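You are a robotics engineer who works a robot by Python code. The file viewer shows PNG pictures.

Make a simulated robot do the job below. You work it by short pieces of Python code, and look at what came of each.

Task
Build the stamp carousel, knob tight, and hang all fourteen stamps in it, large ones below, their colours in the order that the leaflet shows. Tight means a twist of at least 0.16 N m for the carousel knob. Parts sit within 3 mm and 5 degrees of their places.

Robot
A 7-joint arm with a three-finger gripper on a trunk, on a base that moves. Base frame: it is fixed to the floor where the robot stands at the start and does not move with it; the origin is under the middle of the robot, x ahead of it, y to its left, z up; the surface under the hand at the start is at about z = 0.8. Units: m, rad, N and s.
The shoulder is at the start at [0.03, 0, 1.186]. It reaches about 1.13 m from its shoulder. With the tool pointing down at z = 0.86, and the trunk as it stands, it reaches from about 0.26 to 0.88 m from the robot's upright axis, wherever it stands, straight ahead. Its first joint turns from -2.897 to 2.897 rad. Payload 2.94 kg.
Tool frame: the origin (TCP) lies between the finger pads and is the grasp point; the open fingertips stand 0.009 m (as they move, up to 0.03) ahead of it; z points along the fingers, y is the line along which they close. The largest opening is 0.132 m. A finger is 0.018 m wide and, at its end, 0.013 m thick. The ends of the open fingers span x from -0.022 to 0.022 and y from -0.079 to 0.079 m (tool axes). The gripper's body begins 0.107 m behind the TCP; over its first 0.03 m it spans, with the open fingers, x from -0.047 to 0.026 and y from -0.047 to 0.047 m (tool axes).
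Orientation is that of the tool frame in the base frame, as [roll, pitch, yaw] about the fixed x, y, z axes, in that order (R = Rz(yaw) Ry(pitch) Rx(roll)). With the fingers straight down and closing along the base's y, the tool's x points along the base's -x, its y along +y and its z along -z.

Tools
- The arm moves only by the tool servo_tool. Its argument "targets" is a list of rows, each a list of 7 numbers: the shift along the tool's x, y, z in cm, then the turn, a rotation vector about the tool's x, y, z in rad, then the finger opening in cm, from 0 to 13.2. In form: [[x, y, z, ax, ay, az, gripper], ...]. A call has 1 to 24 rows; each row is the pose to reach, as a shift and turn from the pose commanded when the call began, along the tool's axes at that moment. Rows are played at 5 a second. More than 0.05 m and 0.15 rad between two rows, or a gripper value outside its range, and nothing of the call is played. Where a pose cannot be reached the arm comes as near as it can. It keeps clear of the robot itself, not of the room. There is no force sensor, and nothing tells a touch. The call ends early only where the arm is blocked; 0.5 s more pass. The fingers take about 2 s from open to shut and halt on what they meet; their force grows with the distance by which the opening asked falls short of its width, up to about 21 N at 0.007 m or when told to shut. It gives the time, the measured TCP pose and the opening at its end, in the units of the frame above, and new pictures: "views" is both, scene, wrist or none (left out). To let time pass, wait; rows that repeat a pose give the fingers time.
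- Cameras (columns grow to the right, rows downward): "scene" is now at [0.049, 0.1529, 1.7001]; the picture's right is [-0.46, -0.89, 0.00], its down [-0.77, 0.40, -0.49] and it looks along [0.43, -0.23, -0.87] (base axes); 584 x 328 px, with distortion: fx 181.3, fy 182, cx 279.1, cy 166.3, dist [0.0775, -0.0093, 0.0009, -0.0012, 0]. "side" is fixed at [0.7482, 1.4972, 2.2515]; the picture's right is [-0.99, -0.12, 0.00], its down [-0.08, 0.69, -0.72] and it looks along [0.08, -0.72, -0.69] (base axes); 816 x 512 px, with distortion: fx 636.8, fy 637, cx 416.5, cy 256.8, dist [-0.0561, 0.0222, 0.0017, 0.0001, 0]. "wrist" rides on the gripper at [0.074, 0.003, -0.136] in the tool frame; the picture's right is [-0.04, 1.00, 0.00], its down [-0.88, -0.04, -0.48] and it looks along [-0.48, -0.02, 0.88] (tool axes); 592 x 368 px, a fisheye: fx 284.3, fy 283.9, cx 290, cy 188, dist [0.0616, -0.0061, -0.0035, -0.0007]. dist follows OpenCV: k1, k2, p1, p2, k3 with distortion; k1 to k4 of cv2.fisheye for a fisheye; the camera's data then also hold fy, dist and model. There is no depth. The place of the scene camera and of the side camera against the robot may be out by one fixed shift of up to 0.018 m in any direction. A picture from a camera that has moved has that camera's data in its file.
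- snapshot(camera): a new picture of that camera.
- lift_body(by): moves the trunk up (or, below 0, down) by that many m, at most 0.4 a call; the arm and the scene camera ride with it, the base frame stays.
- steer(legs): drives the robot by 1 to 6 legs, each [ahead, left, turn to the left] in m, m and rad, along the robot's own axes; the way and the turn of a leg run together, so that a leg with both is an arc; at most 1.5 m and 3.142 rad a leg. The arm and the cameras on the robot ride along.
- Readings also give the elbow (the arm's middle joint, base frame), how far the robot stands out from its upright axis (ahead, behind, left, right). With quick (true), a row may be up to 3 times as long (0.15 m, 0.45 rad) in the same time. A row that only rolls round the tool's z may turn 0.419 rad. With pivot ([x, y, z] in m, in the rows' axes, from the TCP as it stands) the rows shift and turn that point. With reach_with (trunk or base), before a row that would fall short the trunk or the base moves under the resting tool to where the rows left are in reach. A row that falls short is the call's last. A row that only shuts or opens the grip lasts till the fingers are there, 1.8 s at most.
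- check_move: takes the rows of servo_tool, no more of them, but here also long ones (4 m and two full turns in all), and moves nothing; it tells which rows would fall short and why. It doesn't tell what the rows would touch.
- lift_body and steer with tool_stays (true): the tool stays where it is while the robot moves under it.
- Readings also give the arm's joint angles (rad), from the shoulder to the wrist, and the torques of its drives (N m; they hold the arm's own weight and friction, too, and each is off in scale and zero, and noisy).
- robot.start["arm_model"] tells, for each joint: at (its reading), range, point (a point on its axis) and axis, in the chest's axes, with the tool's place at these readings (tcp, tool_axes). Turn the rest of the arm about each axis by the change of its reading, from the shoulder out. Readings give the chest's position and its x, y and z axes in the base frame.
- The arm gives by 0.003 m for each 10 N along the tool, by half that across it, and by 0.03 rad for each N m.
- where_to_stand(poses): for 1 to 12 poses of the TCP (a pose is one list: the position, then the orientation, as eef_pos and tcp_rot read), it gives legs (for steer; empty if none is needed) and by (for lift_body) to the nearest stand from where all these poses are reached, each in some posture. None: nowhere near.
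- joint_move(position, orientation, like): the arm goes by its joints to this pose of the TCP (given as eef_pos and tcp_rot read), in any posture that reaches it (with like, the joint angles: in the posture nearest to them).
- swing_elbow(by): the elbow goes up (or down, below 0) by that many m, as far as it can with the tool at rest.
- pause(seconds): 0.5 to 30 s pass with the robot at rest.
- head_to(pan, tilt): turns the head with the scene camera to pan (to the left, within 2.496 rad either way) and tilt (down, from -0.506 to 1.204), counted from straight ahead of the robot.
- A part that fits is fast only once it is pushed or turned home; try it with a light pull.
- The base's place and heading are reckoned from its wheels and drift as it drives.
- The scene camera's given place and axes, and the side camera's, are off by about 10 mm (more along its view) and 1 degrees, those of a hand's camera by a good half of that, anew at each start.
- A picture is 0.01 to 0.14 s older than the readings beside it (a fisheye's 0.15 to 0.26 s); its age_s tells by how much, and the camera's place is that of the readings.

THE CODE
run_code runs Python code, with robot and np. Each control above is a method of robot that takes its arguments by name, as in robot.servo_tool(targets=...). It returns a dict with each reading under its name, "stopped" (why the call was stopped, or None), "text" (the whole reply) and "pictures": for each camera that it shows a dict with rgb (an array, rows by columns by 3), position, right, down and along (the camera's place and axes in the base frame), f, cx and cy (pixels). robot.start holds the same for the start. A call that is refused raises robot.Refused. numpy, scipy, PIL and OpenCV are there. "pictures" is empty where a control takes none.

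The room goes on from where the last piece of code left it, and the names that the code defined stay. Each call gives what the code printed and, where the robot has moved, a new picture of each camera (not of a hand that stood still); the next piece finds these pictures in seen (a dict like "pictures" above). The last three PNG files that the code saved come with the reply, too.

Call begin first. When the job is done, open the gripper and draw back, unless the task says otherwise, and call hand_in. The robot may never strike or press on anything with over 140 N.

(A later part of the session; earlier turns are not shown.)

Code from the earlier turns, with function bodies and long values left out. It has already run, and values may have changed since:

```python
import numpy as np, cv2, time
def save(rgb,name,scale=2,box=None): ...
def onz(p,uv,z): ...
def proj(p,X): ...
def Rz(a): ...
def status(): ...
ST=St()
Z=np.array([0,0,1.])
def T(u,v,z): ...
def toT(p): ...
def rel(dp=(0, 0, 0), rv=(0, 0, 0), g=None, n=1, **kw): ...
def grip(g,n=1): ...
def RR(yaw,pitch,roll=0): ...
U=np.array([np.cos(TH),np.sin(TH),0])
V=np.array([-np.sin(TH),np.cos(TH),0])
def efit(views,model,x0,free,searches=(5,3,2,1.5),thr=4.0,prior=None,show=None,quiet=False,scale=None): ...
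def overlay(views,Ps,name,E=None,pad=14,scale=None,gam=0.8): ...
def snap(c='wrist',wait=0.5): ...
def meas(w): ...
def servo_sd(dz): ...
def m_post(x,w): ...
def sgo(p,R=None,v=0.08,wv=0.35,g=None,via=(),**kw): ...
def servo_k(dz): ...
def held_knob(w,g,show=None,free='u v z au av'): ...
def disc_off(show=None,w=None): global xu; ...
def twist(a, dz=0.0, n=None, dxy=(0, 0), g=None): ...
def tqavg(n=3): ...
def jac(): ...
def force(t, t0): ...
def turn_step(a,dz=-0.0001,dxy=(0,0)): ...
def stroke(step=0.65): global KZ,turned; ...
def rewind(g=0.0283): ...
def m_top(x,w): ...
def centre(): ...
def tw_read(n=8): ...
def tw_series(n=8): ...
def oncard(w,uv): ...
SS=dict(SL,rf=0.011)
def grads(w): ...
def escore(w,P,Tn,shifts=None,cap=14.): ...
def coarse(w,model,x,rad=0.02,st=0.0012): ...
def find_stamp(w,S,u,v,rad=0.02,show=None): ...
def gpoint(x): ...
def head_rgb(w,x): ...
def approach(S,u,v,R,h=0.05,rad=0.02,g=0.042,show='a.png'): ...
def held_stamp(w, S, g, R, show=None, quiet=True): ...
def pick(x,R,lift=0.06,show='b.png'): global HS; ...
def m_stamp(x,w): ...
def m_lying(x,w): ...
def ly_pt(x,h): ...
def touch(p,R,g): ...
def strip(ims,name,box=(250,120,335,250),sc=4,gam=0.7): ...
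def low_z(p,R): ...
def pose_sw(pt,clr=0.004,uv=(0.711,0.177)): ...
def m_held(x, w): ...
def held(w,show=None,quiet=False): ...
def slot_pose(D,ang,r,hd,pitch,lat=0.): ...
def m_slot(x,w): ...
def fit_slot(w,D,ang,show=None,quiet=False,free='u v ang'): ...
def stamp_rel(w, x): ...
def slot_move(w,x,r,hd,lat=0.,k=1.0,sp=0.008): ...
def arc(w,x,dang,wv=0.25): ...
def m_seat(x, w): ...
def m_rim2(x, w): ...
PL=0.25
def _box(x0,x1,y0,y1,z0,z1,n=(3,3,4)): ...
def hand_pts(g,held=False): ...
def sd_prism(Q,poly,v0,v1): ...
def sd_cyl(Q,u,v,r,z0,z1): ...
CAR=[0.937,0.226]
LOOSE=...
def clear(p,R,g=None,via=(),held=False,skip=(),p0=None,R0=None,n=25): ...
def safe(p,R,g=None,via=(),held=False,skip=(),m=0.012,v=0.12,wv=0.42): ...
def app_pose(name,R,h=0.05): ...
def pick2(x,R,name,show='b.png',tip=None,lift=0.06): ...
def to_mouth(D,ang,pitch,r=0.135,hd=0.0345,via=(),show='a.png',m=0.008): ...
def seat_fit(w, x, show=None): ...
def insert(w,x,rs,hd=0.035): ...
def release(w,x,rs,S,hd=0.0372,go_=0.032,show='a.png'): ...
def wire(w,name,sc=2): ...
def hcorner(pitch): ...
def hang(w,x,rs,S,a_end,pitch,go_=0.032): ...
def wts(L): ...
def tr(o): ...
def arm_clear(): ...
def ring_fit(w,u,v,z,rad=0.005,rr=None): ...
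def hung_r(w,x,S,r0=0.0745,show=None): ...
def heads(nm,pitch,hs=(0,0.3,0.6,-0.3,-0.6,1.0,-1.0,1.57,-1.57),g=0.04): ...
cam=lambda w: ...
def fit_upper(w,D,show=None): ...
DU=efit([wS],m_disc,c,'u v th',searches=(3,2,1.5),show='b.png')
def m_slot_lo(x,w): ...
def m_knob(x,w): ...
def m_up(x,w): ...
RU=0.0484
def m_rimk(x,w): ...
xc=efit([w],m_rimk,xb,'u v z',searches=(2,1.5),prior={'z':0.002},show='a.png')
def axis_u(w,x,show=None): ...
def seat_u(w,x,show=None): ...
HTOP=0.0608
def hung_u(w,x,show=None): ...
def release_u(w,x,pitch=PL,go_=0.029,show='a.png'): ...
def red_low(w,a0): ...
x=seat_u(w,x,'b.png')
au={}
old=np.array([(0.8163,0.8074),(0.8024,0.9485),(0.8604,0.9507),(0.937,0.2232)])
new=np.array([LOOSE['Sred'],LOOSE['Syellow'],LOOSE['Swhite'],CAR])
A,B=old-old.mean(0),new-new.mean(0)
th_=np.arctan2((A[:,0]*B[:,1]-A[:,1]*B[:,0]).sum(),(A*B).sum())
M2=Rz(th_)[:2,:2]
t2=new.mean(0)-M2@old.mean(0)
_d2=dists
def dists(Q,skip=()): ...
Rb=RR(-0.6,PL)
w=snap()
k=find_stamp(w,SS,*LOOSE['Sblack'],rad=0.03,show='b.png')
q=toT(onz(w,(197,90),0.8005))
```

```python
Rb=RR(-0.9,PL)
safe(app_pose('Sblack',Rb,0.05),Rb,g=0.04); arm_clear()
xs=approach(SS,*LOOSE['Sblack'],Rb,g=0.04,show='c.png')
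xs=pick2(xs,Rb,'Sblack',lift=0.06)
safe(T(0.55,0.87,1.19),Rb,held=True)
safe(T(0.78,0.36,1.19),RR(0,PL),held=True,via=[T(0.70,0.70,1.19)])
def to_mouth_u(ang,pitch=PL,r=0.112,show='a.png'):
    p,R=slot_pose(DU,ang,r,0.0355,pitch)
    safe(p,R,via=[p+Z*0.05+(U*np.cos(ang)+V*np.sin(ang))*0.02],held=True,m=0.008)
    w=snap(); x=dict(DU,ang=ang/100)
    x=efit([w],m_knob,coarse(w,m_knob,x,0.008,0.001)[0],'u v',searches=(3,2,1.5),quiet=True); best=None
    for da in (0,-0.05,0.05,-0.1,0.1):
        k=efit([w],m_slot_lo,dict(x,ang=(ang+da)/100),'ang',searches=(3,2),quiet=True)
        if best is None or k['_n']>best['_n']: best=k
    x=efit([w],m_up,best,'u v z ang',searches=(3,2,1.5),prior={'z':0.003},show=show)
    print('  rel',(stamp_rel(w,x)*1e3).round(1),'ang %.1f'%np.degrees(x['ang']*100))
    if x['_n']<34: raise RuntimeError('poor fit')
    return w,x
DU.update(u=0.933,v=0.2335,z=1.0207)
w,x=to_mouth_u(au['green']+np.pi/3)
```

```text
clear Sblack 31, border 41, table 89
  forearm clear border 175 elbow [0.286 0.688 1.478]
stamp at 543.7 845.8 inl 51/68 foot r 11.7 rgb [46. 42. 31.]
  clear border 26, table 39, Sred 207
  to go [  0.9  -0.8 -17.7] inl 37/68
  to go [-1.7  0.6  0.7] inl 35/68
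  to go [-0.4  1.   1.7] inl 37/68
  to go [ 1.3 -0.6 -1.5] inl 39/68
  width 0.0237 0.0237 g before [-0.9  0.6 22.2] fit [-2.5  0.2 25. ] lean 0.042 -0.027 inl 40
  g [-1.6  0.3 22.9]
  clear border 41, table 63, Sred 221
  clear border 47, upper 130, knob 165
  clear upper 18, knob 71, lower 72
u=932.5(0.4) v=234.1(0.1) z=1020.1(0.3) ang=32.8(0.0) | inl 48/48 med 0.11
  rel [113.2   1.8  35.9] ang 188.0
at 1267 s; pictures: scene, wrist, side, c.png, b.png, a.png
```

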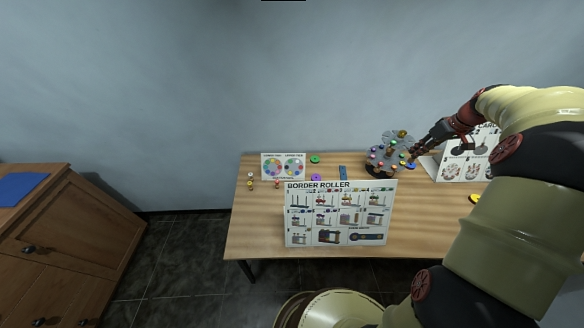

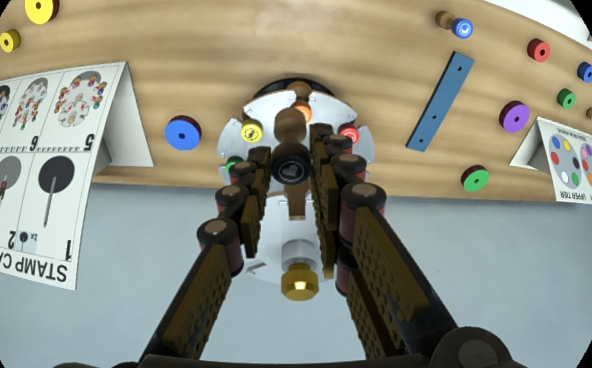

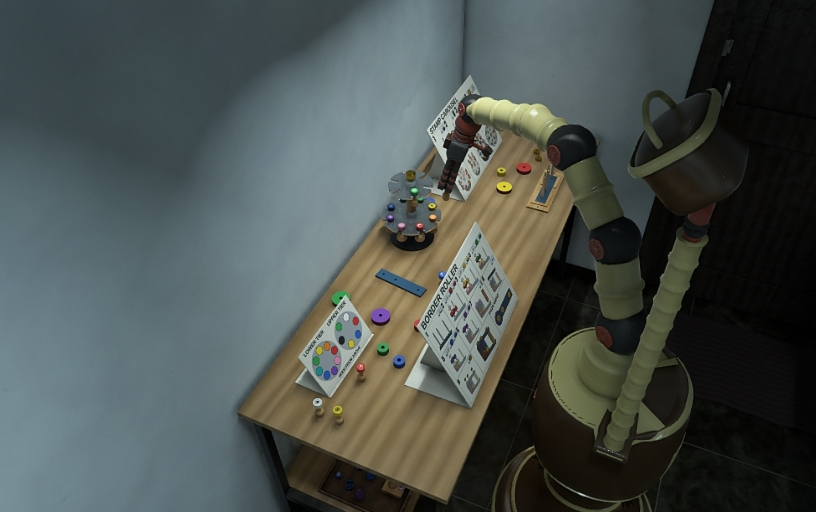

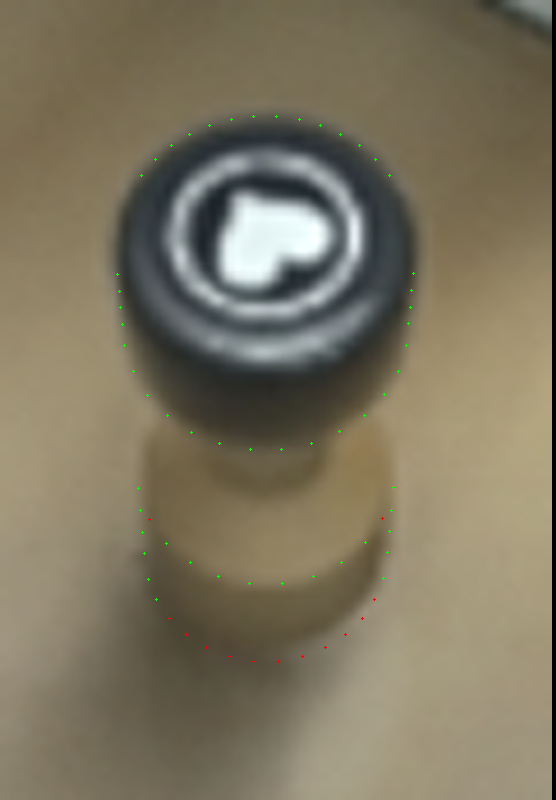

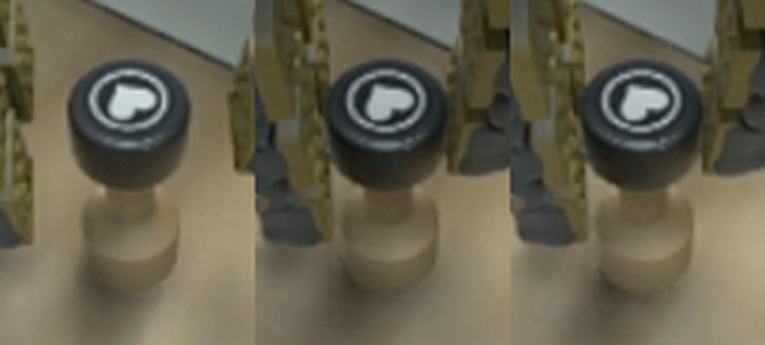

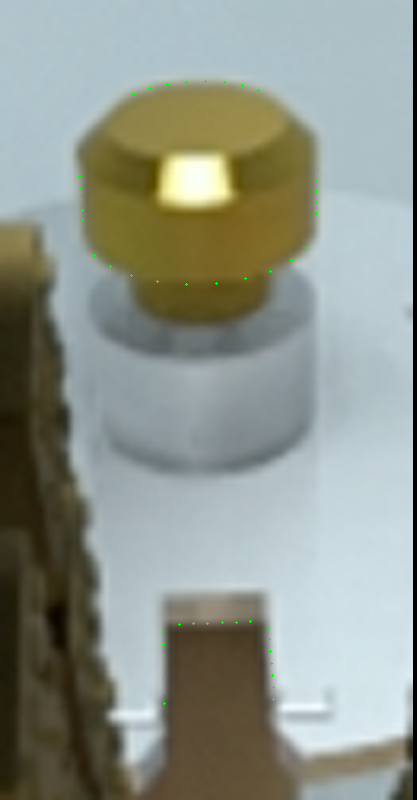

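```python
RU=0.0478
def hang_u(w,x,a_end,pitch=PL):
    hd=max(hcorner(pitch)-0.0048,0.034); print('  corner h %.1f'%(hcorner(pitch)*1e3))
    slot_move(w,x,0.093,hd)
    w=snap(); x=efit([w],m_up,x,'u v z ang',searches=(4,3,2,1.5),prior={'z':0.003},quiet=True)
    s=stamp_rel(w,x); print('  mouth',(s*1e3).round(1),'inl',x['_n'],'ang %.1f'%np.degrees(x['ang']*100))
    if x['_n']<32 or abs(s[1])>0.003 or abs(s[2]-hd)>0.003: overlay([w],[m_up(x,w)[0]],'c.png'); raise RuntimeError('mouth')
    slot_move(w,x,RU+0.0028,hd,sp=0.005); w=snap(); x=seat_u(w,x)
    if a_end is not None:
        x=arc(w,x,a_end-x['ang']*100); w=snap(); x=seat_u(w,x,'b.png')
    return release_u(w,x,pitch)
au['black']=hang_u(w,x,np.radians(128))
R0=RR(0,PL)
safe(T(0.82,0.50,1.12),R0,via=[T(0.85,0.34,1.13)],m=0.008)
heads('Syellow',PL,(0,0.3,-0.2),g=0.038)
safe(T(0.79,0.955,1.02),R0,via=[T(0.82,0.85,1.10)],g=0.038)
safe(app_pose('Syellow',R0,0.05),R0); arm_clear()
xs=approach(SS,*LOOSE['Syellow'],R0,g=0.038,show='c.png')
```

```text
corner h 41.3
  mouth [91.6  0.2 37.7] inl 45 ang 187.7
  seat [51.5  0.1 33.9] inl 44/56 disc 935.4 235.0 1020.6 w 0.0237
  seat [51.4 -0.8 34.8] inl 37/56 disc 933.7 234.5 1020.9 w 0.0237
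  seat [48.5 -1.4 37.2] inl 42/56 disc 933.4 234.6 1020.2 w 0.0237
  seat [47.5 -1.  38.6] inl 42/56 disc 933.6 234.1 1020.3 w 0.0237
  hung r 47.5 ang 126.5  disc 933.7 234.1 1020.3 inl 43/56 score 102
  hung r 47.5 ang 126.6  disc 933.0 233.0 1020.9 inl 50/56 score 109
  clear knob 45, upper 48, border 139
Syellow 0 [('Swhite', 26), ('card', 61), ('Sred', 90)]
Syellow 0.3 [('Swhite', 32), ('card', 55), ('Sred', 88)]
Syellow -0.2 [('Swhite', 21), ('card', 66), ('Sred', 91)]
  clear Syellow 124, border 124, card 132
  clear Syellow 31, Swhite 46, card 87
  forearm clear border 150 elbow [0.427 0.753 1.407]
stamp at 789.6 959.5 inl 45/68 foot r 11.5 rgb [118. 104.  35.]
at 1294 s; pictures: scene, wrist, side, b.png, a.png, c.png
```

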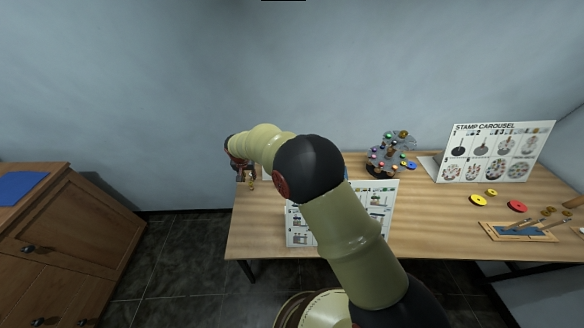

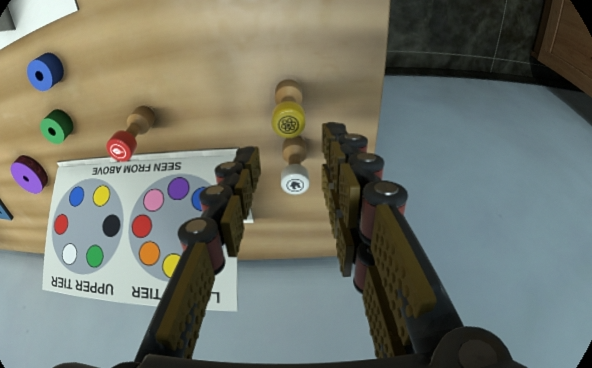

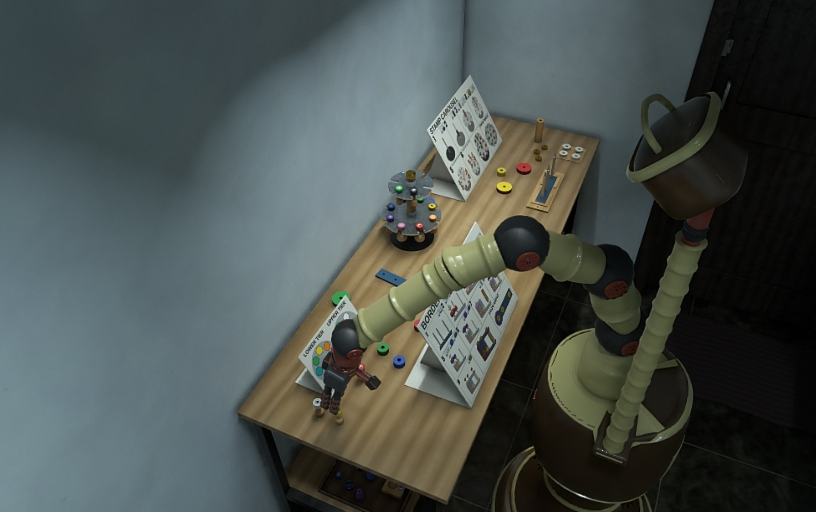

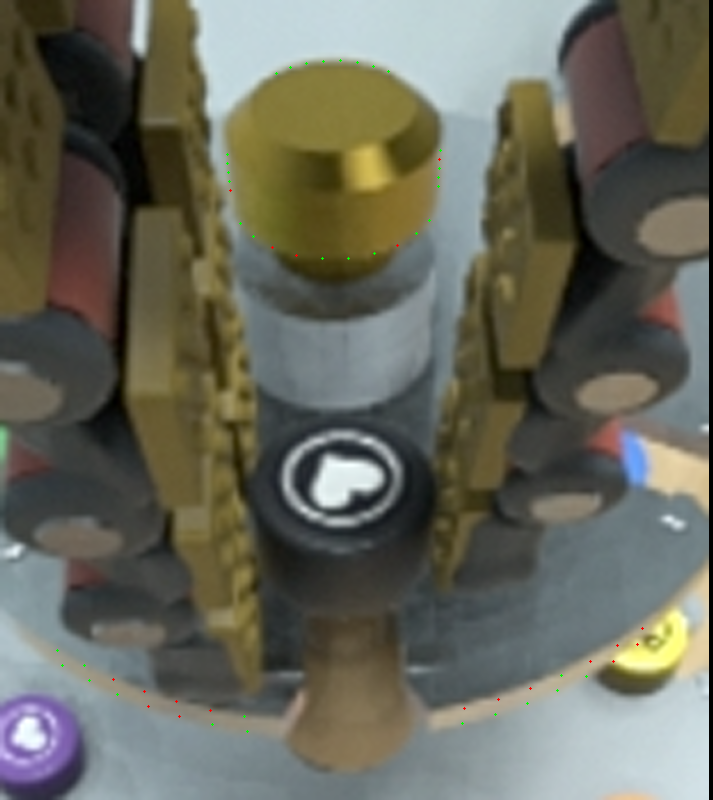

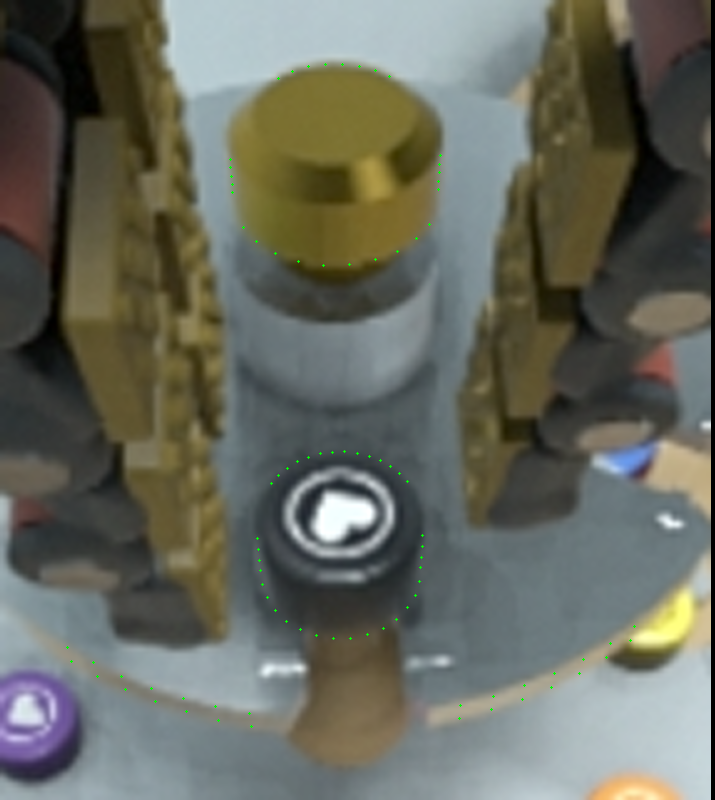

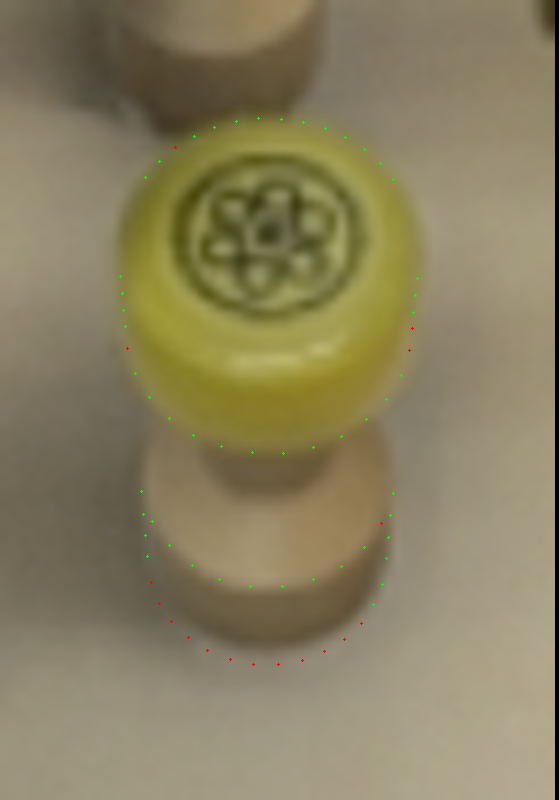

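```python
RU=0.0481
xs=pick2(xs,R0,'Syellow',lift=0.08)
safe(T(0.81,0.40,1.13),R0,held=True,via=[T(0.80,0.93,1.06),T(0.82,0.8,1.12)])
w,x=to_mouth_u(np.radians(187.5))
```

```text
clear Swhite 26, table 39, card 62
  to go [  0.9   0.  -17.1] inl 46/68
  to go [-0.1  0.8 -0.9] inl 45/68
  width 0.0235 0.0235 g before [ 0.3  0.8 21.3] fit [-0.6 -0.3 22.8] lean -0.001 -0.025 inl 38
  g [-0.  -0.2 21.5]
  clear Swhite 37, table 85, card 87
  clear upper 16, knob 69, lower 72
u=933.5(0.4) v=234.0(0.1) z=1020.4(0.3) ang=32.8(0.0) | inl 47/48 med 0.11
  rel [112.3   0.9  38. ] ang 188.1
at 1312 s; pictures: scene, wrist, side, b.png, a.png
```

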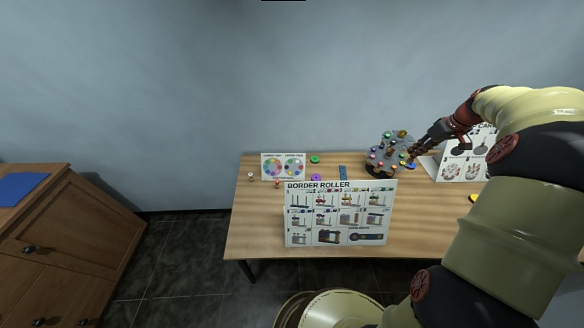

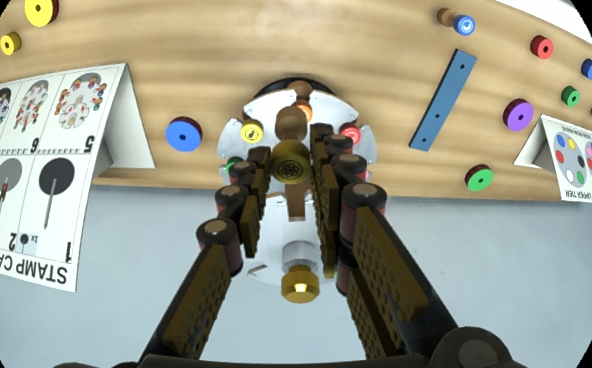

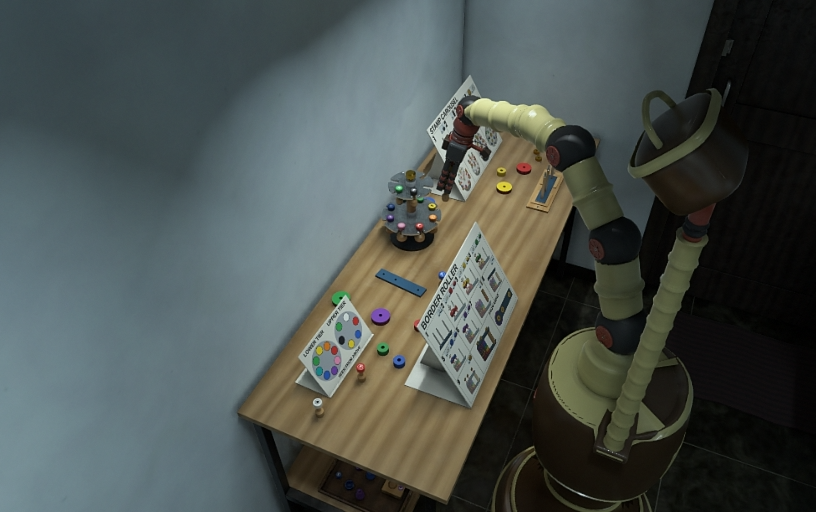

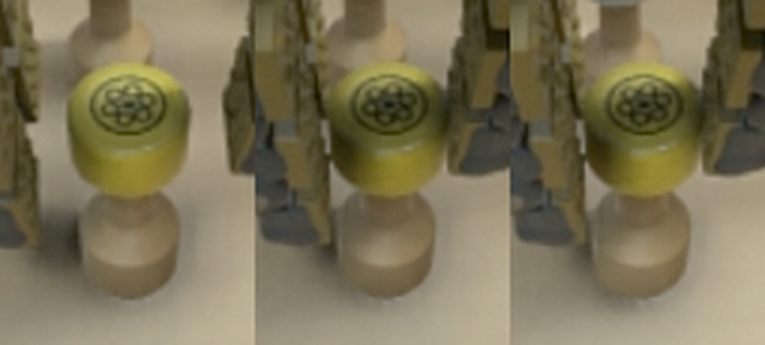

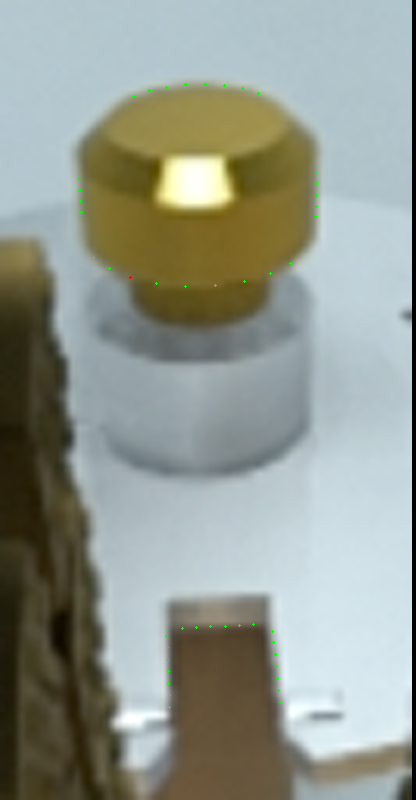

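```python
au['yellow']=hang_u(w,x,np.radians(128))
safe(T(0.80,0.36,1.17),RR(0,PL),via=[T(0.85,0.32,1.15)],m=0.008)
heads('Sblue',PL,(1.57,1.8,2.0,-1.57,-1.8,-2.0),g=0.038)
Rt=RR(1.8,PL)
safe(T(0.765,0.39,1.15),Rt,g=0.038); w=snap()
k=find_stamp(w,SS,*LOOSE['Sblue'],rad=0.015); print(k['u'],k['v'],k['_n']); save(w['rgb'],'c.png',2)
```

```text
corner h 40.3
  mouth [92.  -2.  34.2] inl 46 ang 188.2
  seat [48.7  1.1 36.9] inl 30/56 disc 930.6 233.7 1022.4 w 0.0235
  seat [46.8  3.1 36.6] inl 32/56 disc 930.9 236.6 1021.8 w 0.0235
  seat [51.   2.8 35.5] inl 41/56 disc 932.3 233.3 1021.2 w 0.0235
  seat [49.5  3.  36.8] inl 42/56 disc 933.7 233.4 1021.1 w 0.0235
  seat [48.2  3.2 38.1] inl 42/56 disc 935.1 234.9 1021.1 w 0.0235
  hung r 48.4 ang 130.9  disc 935.0 234.9 1021.2 inl 48/56 score 43
  hung r 48.4 ang 131.1  disc 932.3 234.2 1021.2 inl 44/56 score 46
  clear knob 43, upper 48, border 137
Sblue 1.57 [('border', 22), ('spacer', 80), ('lower', 90)]
Sblue 1.8 [('border', 29), ('upper', 59), ('lower', 70)]
Sblue 2.0 [('border', 31), ('upper', 36), ('lower', 61)]
Sblue -1.57 [('border', 23), ('spacer', 89), ('lower', 119)]
Sblue -1.8 [('border', 30), ('spacer', 96), ('lower', 116)]
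Sblue -2.0 [('border', 34), ('spacer', 91), ('lower', 116)]
  clear border 83, upper 130, knob 148
0.7435862993820795 0.40898475888761765 63
at 1337 s; pictures: scene, wrist, side, b.png, a.png, c.png
```

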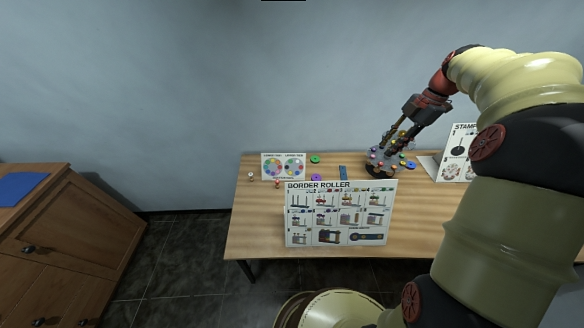

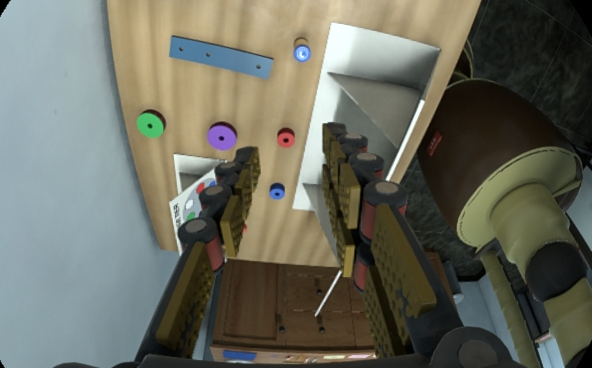

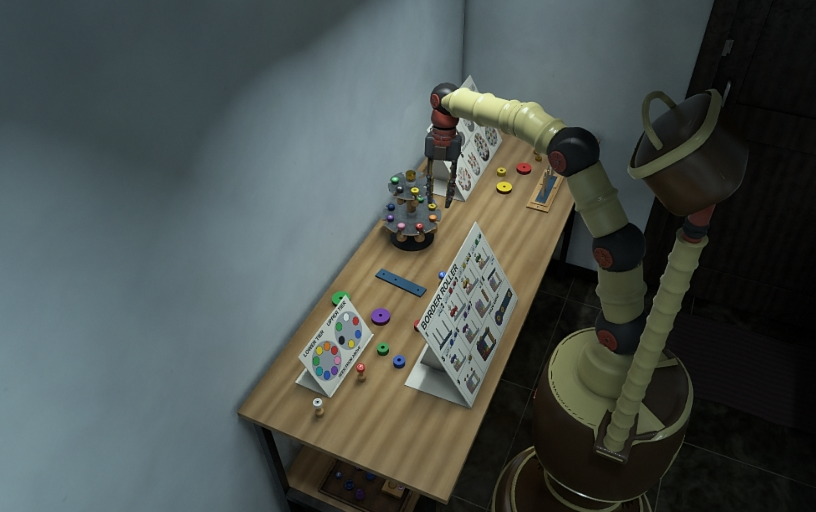

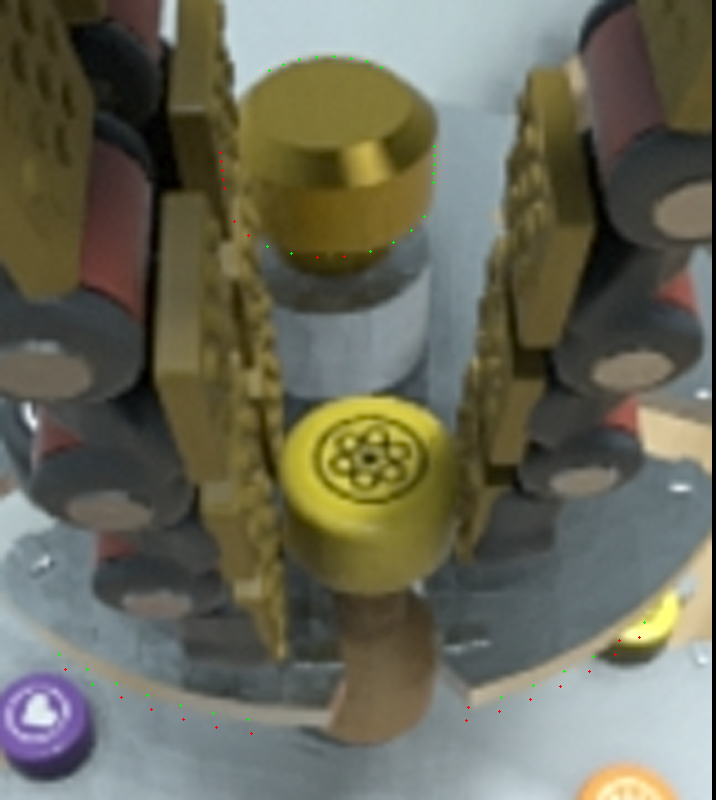

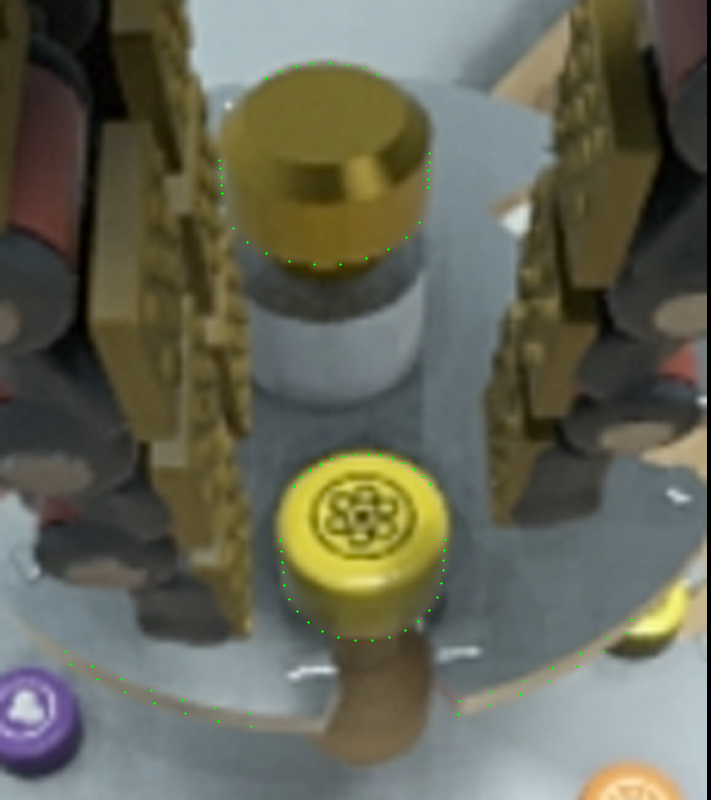

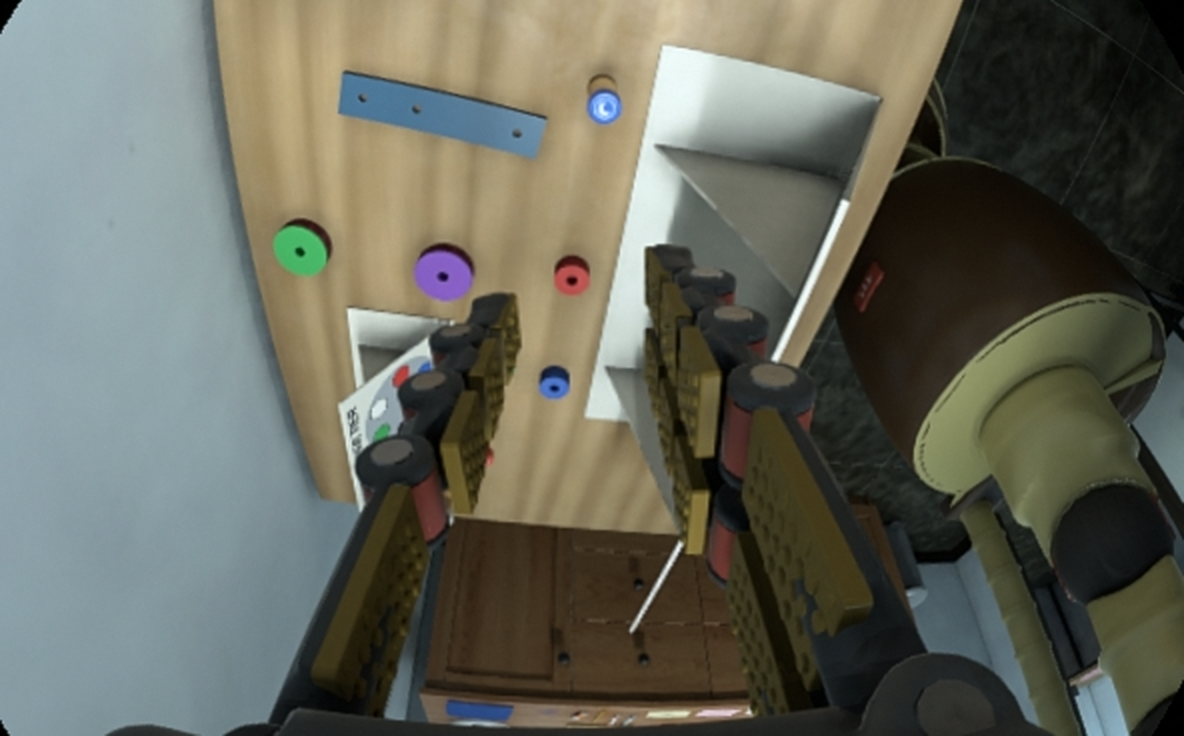

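```python
LOOSE['Sblue']=(k['u'],k['v'])
print('leaflet base corner',toT(onz(w,(663/2,45/2),0.8005)),'top corner',toT(onz(w,(843/2,199/2),1.066)),'model',M2@np.array([0.673,0.353])+t2)
safe(app_pose('Sblue',Rt,0.05),Rt,via=[app_pose('Sblue',Rt,0.18)+U*0.01],v=0.09); arm_clear()
xs=approach(SS,*LOOSE['Sblue'],Rt,g=0.038,show='c.png')
```

```text
leaflet base corner [0.7036 0.3665 0.8005] top corner [0.6654 0.3627 1.066 ] model [0.6667 0.362 ]
  clear Sblue 31, border 31, upper 63
  forearm clear border 97 elbow [0.436 0.484 1.413]
stamp at 743.0 409.2 inl 50/68 foot r 11.5 rgb [57. 60. 81.]
at 1342 s; pictures: scene, wrist, side, c.png
```

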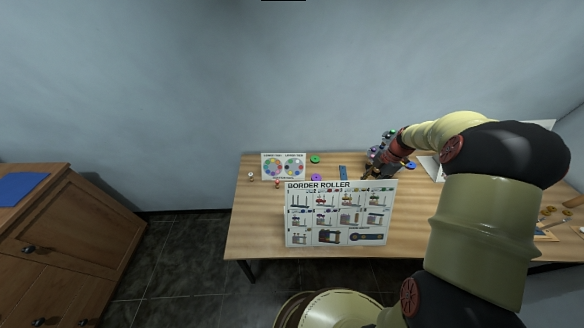

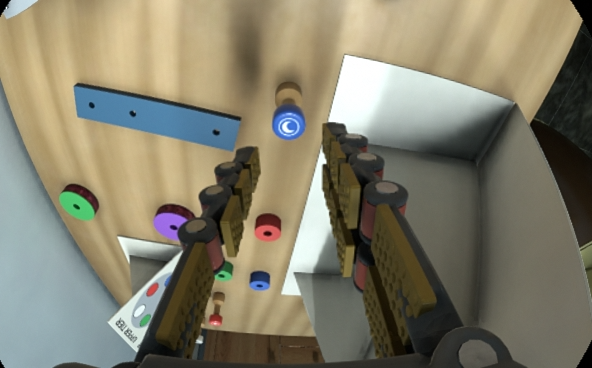

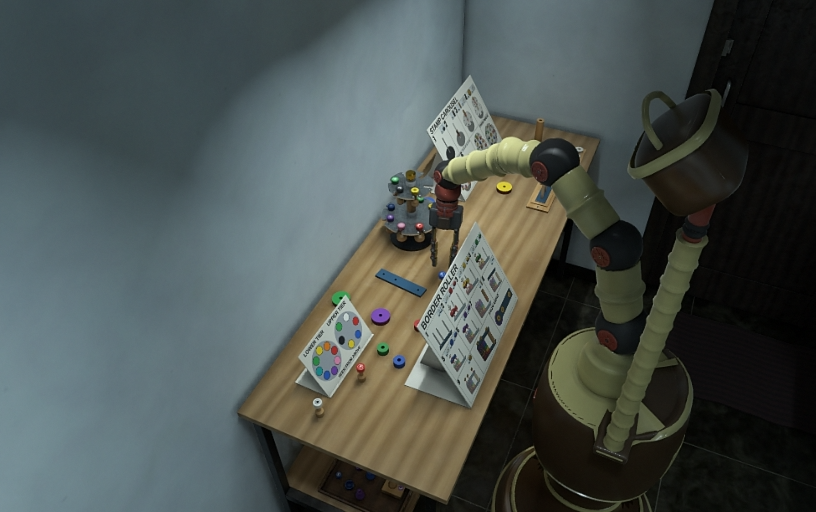

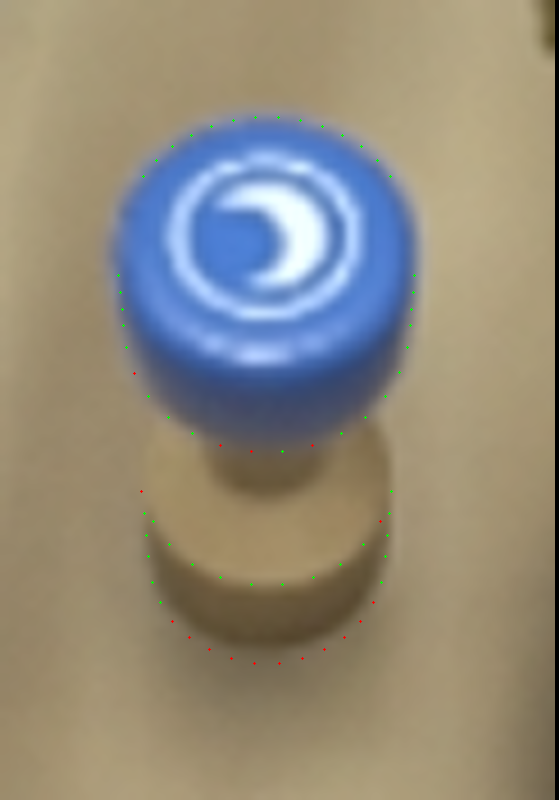

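```python
xs=pick2(xs,Rt,'Sblue',lift=0.06)
safe(T(0.765,0.37,1.12),Rt,held=True,via=[T(0.755,0.385,1.0)],v=0.1)
safe(T(0.775,0.26,1.12),RR(0.2,PL),held=True)
w,x=to_mouth_u(au['yellow']+np.pi/3)
```

```text
clear border 31, table 39, upper 60
  to go [  2.1   1.  -19.2] inl 48/68
  to go [-1.1 -0.9  0.9] inl 39/68
  width 0.0237 0.0237 g before [ 0.4  1.2 19.5] fit [-0.6 -0.2 22.9] lean 0.027 0.011 inl 36
  g [ 0.5 -0.1 20.5]
  clear border 32, upper 62, table 66
  clear upper 68, border 68, knob 118
  clear upper 16, knob 69, lower 72
u=932.0(0.4) v=234.1(0.1) z=1021.5(0.3) ang=33.5(0.0) | inl 46/48 med 0.11
  rel [110.2  -1.   37.1] ang 192.0
at 1360 s; pictures: scene, wrist, side, b.png, a.png
```

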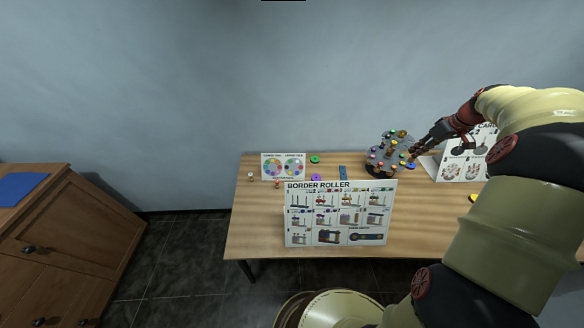

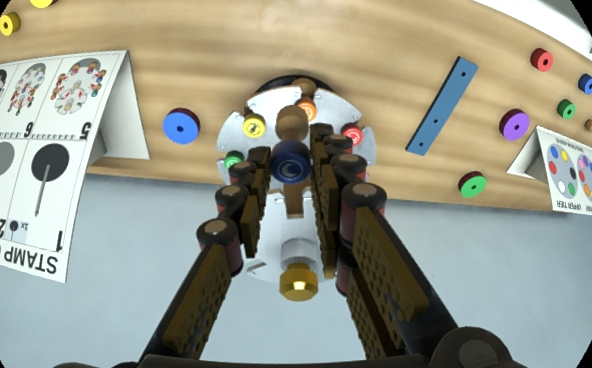

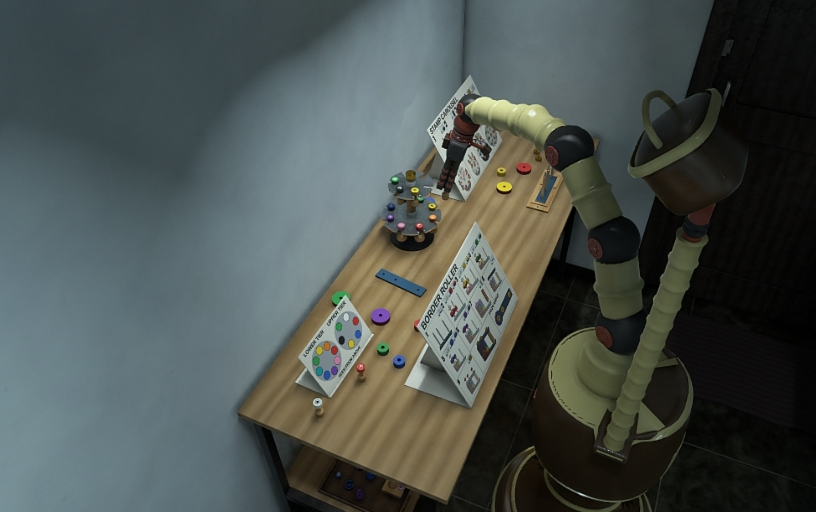

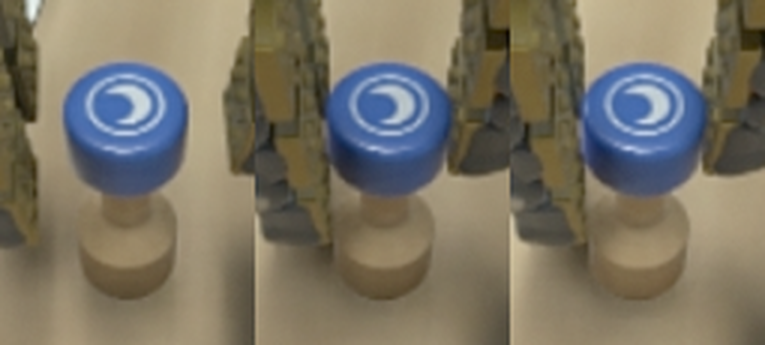

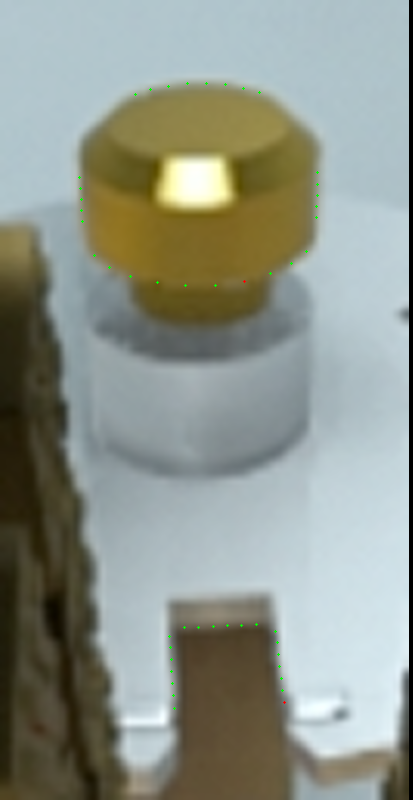

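```python
def hang_u(w,x,a_end,pitch=PL):
    hd=max(hcorner(pitch)-0.0048,0.034); print('  corner h %.1f'%(hcorner(pitch)*1e3))
    slot_move(w,x,0.093,hd)
    w=snap(); x=efit([w],m_up,x,'u v z ang',searches=(4,3,2,1.5),prior={'z':0.003},quiet=True)
    s=stamp_rel(w,x); print('  mouth',(s*1e3).round(1),'inl',x['_n'],'ang %.1f'%np.degrees(x['ang']*100))
    if x['_n']<32 or abs(s[1])>0.003 or abs(s[2]-hd)>0.003: overlay([w],[m_up(x,w)[0]],'c.png'); raise RuntimeError('mouth')
    slot_move(w,x,RU+0.0045,hd,lat=0.4*s[1],sp=0.005); w=snap(); x=seat_u(w,x)
    if a_end is not None:
        x=arc(w,x,a_end-x['ang']*100); w=snap(); x=seat_u(w,x,'b.png')
    return release_u(w,x,pitch)
au['blue']=hang_u(w,x,np.radians(128))
safe(T(0.82,0.50,1.14),RR(-0.5,PL),via=[T(0.85,0.34,1.14)],m=0.008)
heads('Sred',PL,(-0.3,-0.5,-0.7,-1.0,-1.3,1.3,1.57),g=0.038)
```

```text
corner h 39.4
  mouth [93.2  2.  34.3] inl 48 ang 191.9
  seat [54.   1.5 36.4] inl 29/56 disc 932.1 235.5 1022.3 w 0.0237
  seat [55.6  0.6 35. ] inl 34/56 disc 933.0 234.2 1020.8 w 0.0237
  seat [50.4  1.7 36.3] inl 43/56 disc 934.0 234.2 1021.3 w 0.0237
  seat [48.3  2.1 36.6] inl 41/56 disc 933.5 233.7 1020.8 w 0.0237
  hung r 48.8 ang 129.0  disc 933.3 233.7 1020.8 inl 48/56 score 86
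  hung r 48.8 ang 129.2  disc 932.7 233.9 1020.1 inl 52/56 score 98
  clear knob 42, upper 49, wall 140
Sred -0.3 [('card', 33), ('border', 43), ('Swhite', 99)]
Sred -0.5 [('card', 30), ('border', 52), ('Swhite', 96)]
Sred -0.7 [('card', 27), ('border', 65), ('Swhite', 93)]
Sred -1.0 [('card', 26), ('border', 79), ('Swhite', 91)]
Sred -1.3 [('card', 28), ('border', 93), ('Swhite', 95)]
Sred 1.3 [('card', 29), ('border', 70), ('Swhite', 118)]
Sred 1.57 [('card', 28), ('border', 85), ('Swhite', 120)]
at 1380 s; pictures: scene, wrist, side, b.png, a.png
```

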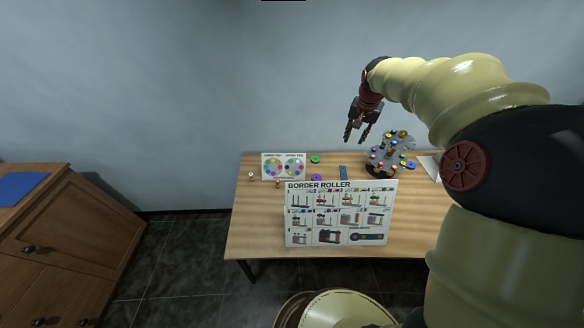

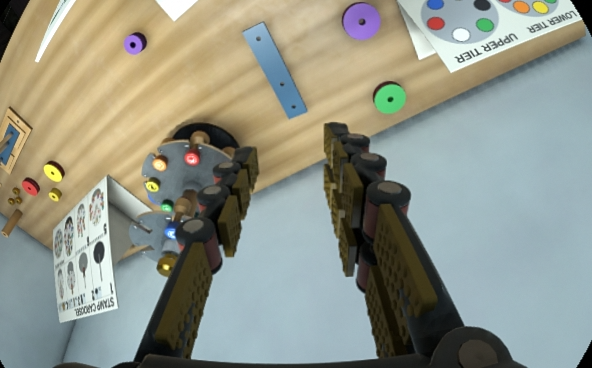

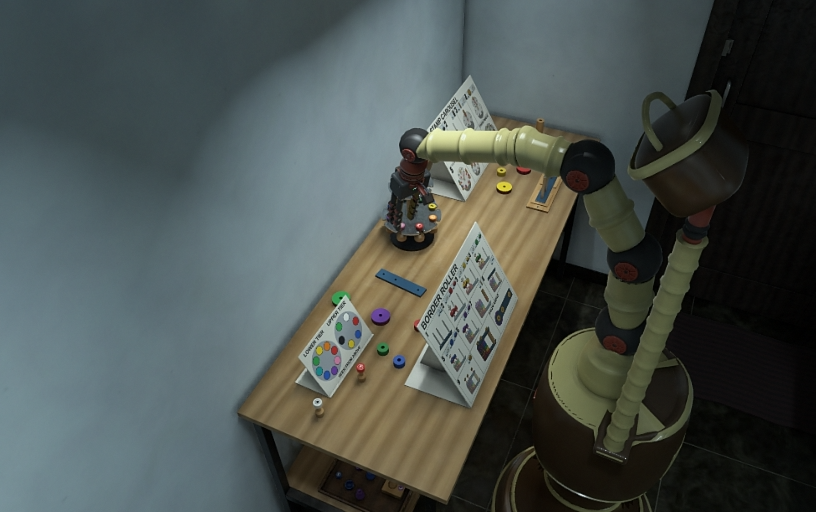

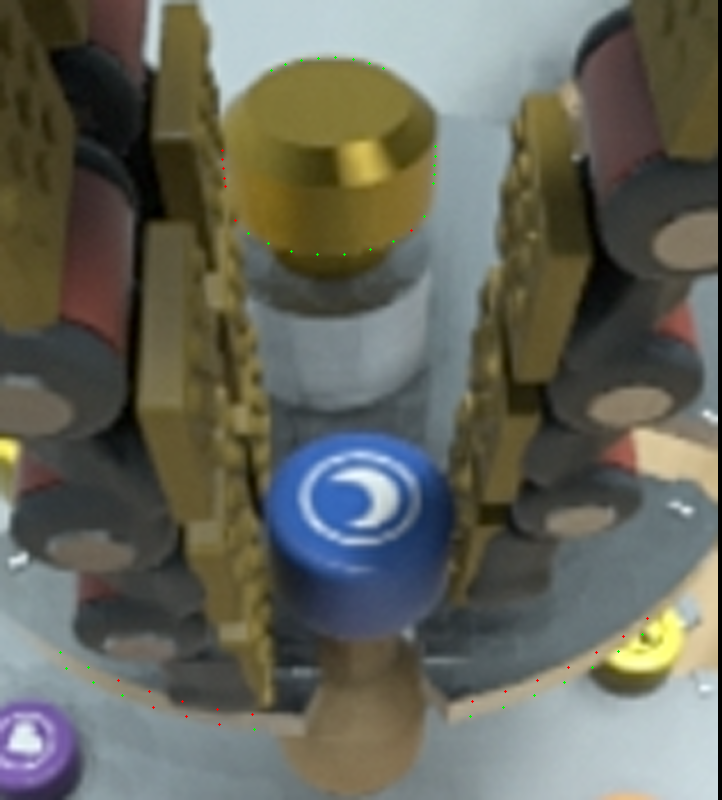

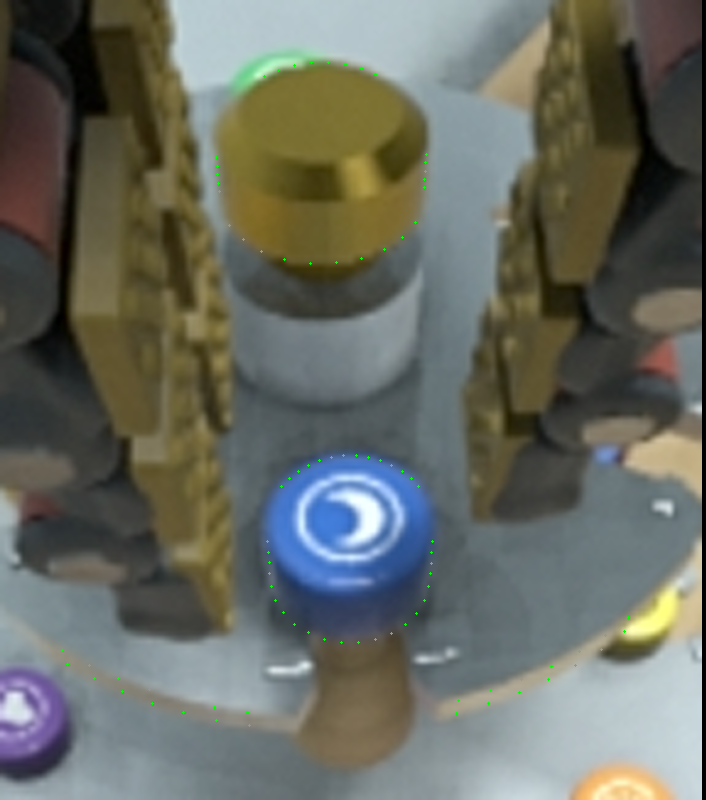

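```python
Rr=RR(-0.5,PL)
safe(T(0.80,0.82,1.08),Rr,g=0.038)
safe(app_pose('Sred',Rr,0.05),Rr,v=0.09); arm_clear()
xs=approach(SS,*LOOSE['Sred'],Rr,g=0.038,show='c.png')
```

```text
clear border 108, card 146, Sred 184
  clear Sred 31, card 56, border 57
  forearm clear border 97 elbow [0.424 0.704 1.422]
stamp at 804.0 818.2 inl 44/68 foot r 11.6 rgb [95. 47. 34.]
at 1387 s; pictures: scene, wrist, side, c.png
```

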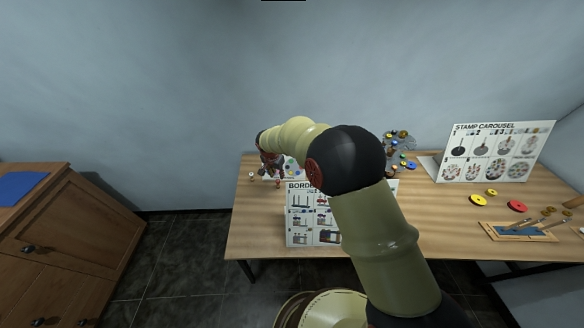

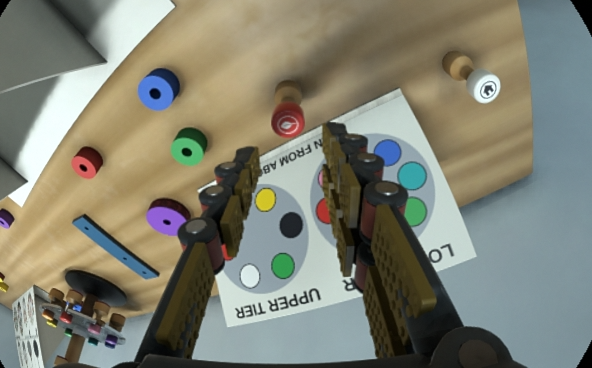

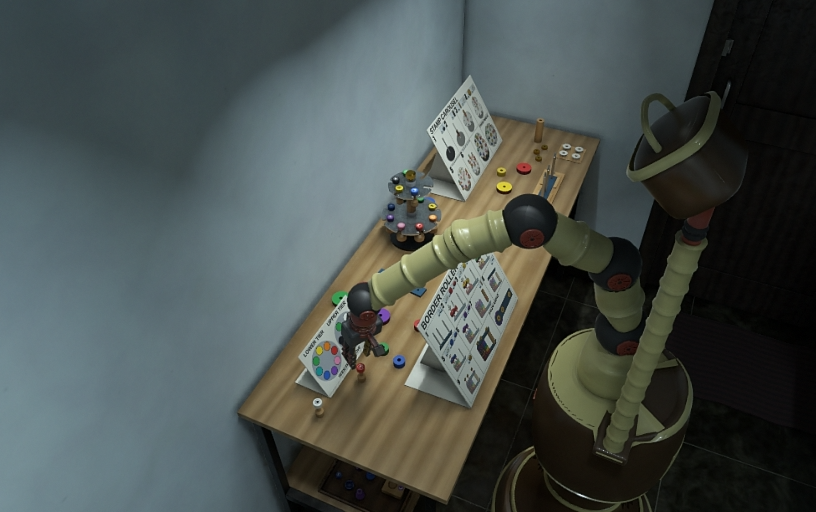

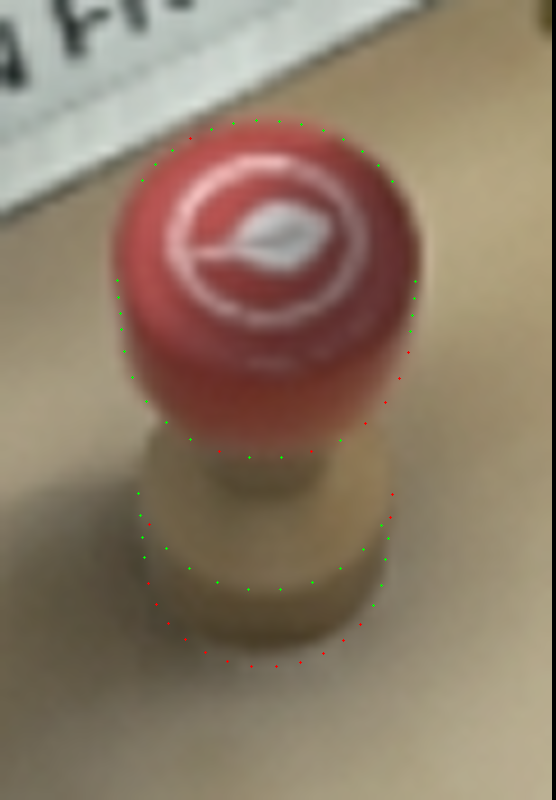

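```python
xs=pick2(xs,Rr,'Sred',lift=0.08)
safe(T(0.80,0.815,1.12),Rr,held=True)
safe(T(0.81,0.40,1.14),RR(0,PL),held=True)
w,x=to_mouth_u(au['blue']+np.pi/3); a_red=red_low(w,np.radians(136))
```

```text
clear card 28, table 39, border 53
  to go [ -1.4   0.3 -17.5] inl 41/68
  to go [-0.7 -0.4 -1.3] inl 39/68
  width 0.0237 0.0237 g before [ 0.8 -0.7 21.6] fit [-0.8  0.  24.5] lean 0.032 -0.015 inl 37
  g [ 0.1  0.1 22.4]
  clear border 61, card 68, table 83
  clear upper 119, border 124, card 151
  clear upper 17, knob 70, lower 72
u=932.5(0.5) v=234.5(0.1) z=1021.7(0.3) ang=33.0(0.0) | inl 46/48 med 0.17
  rel [110.4  -0.7  36.9] ang 189.2
  lower red at 133.9 deg r 76.0 (51, 25)
at 1406 s; pictures: scene, wrist, side, b.png, a.png
```

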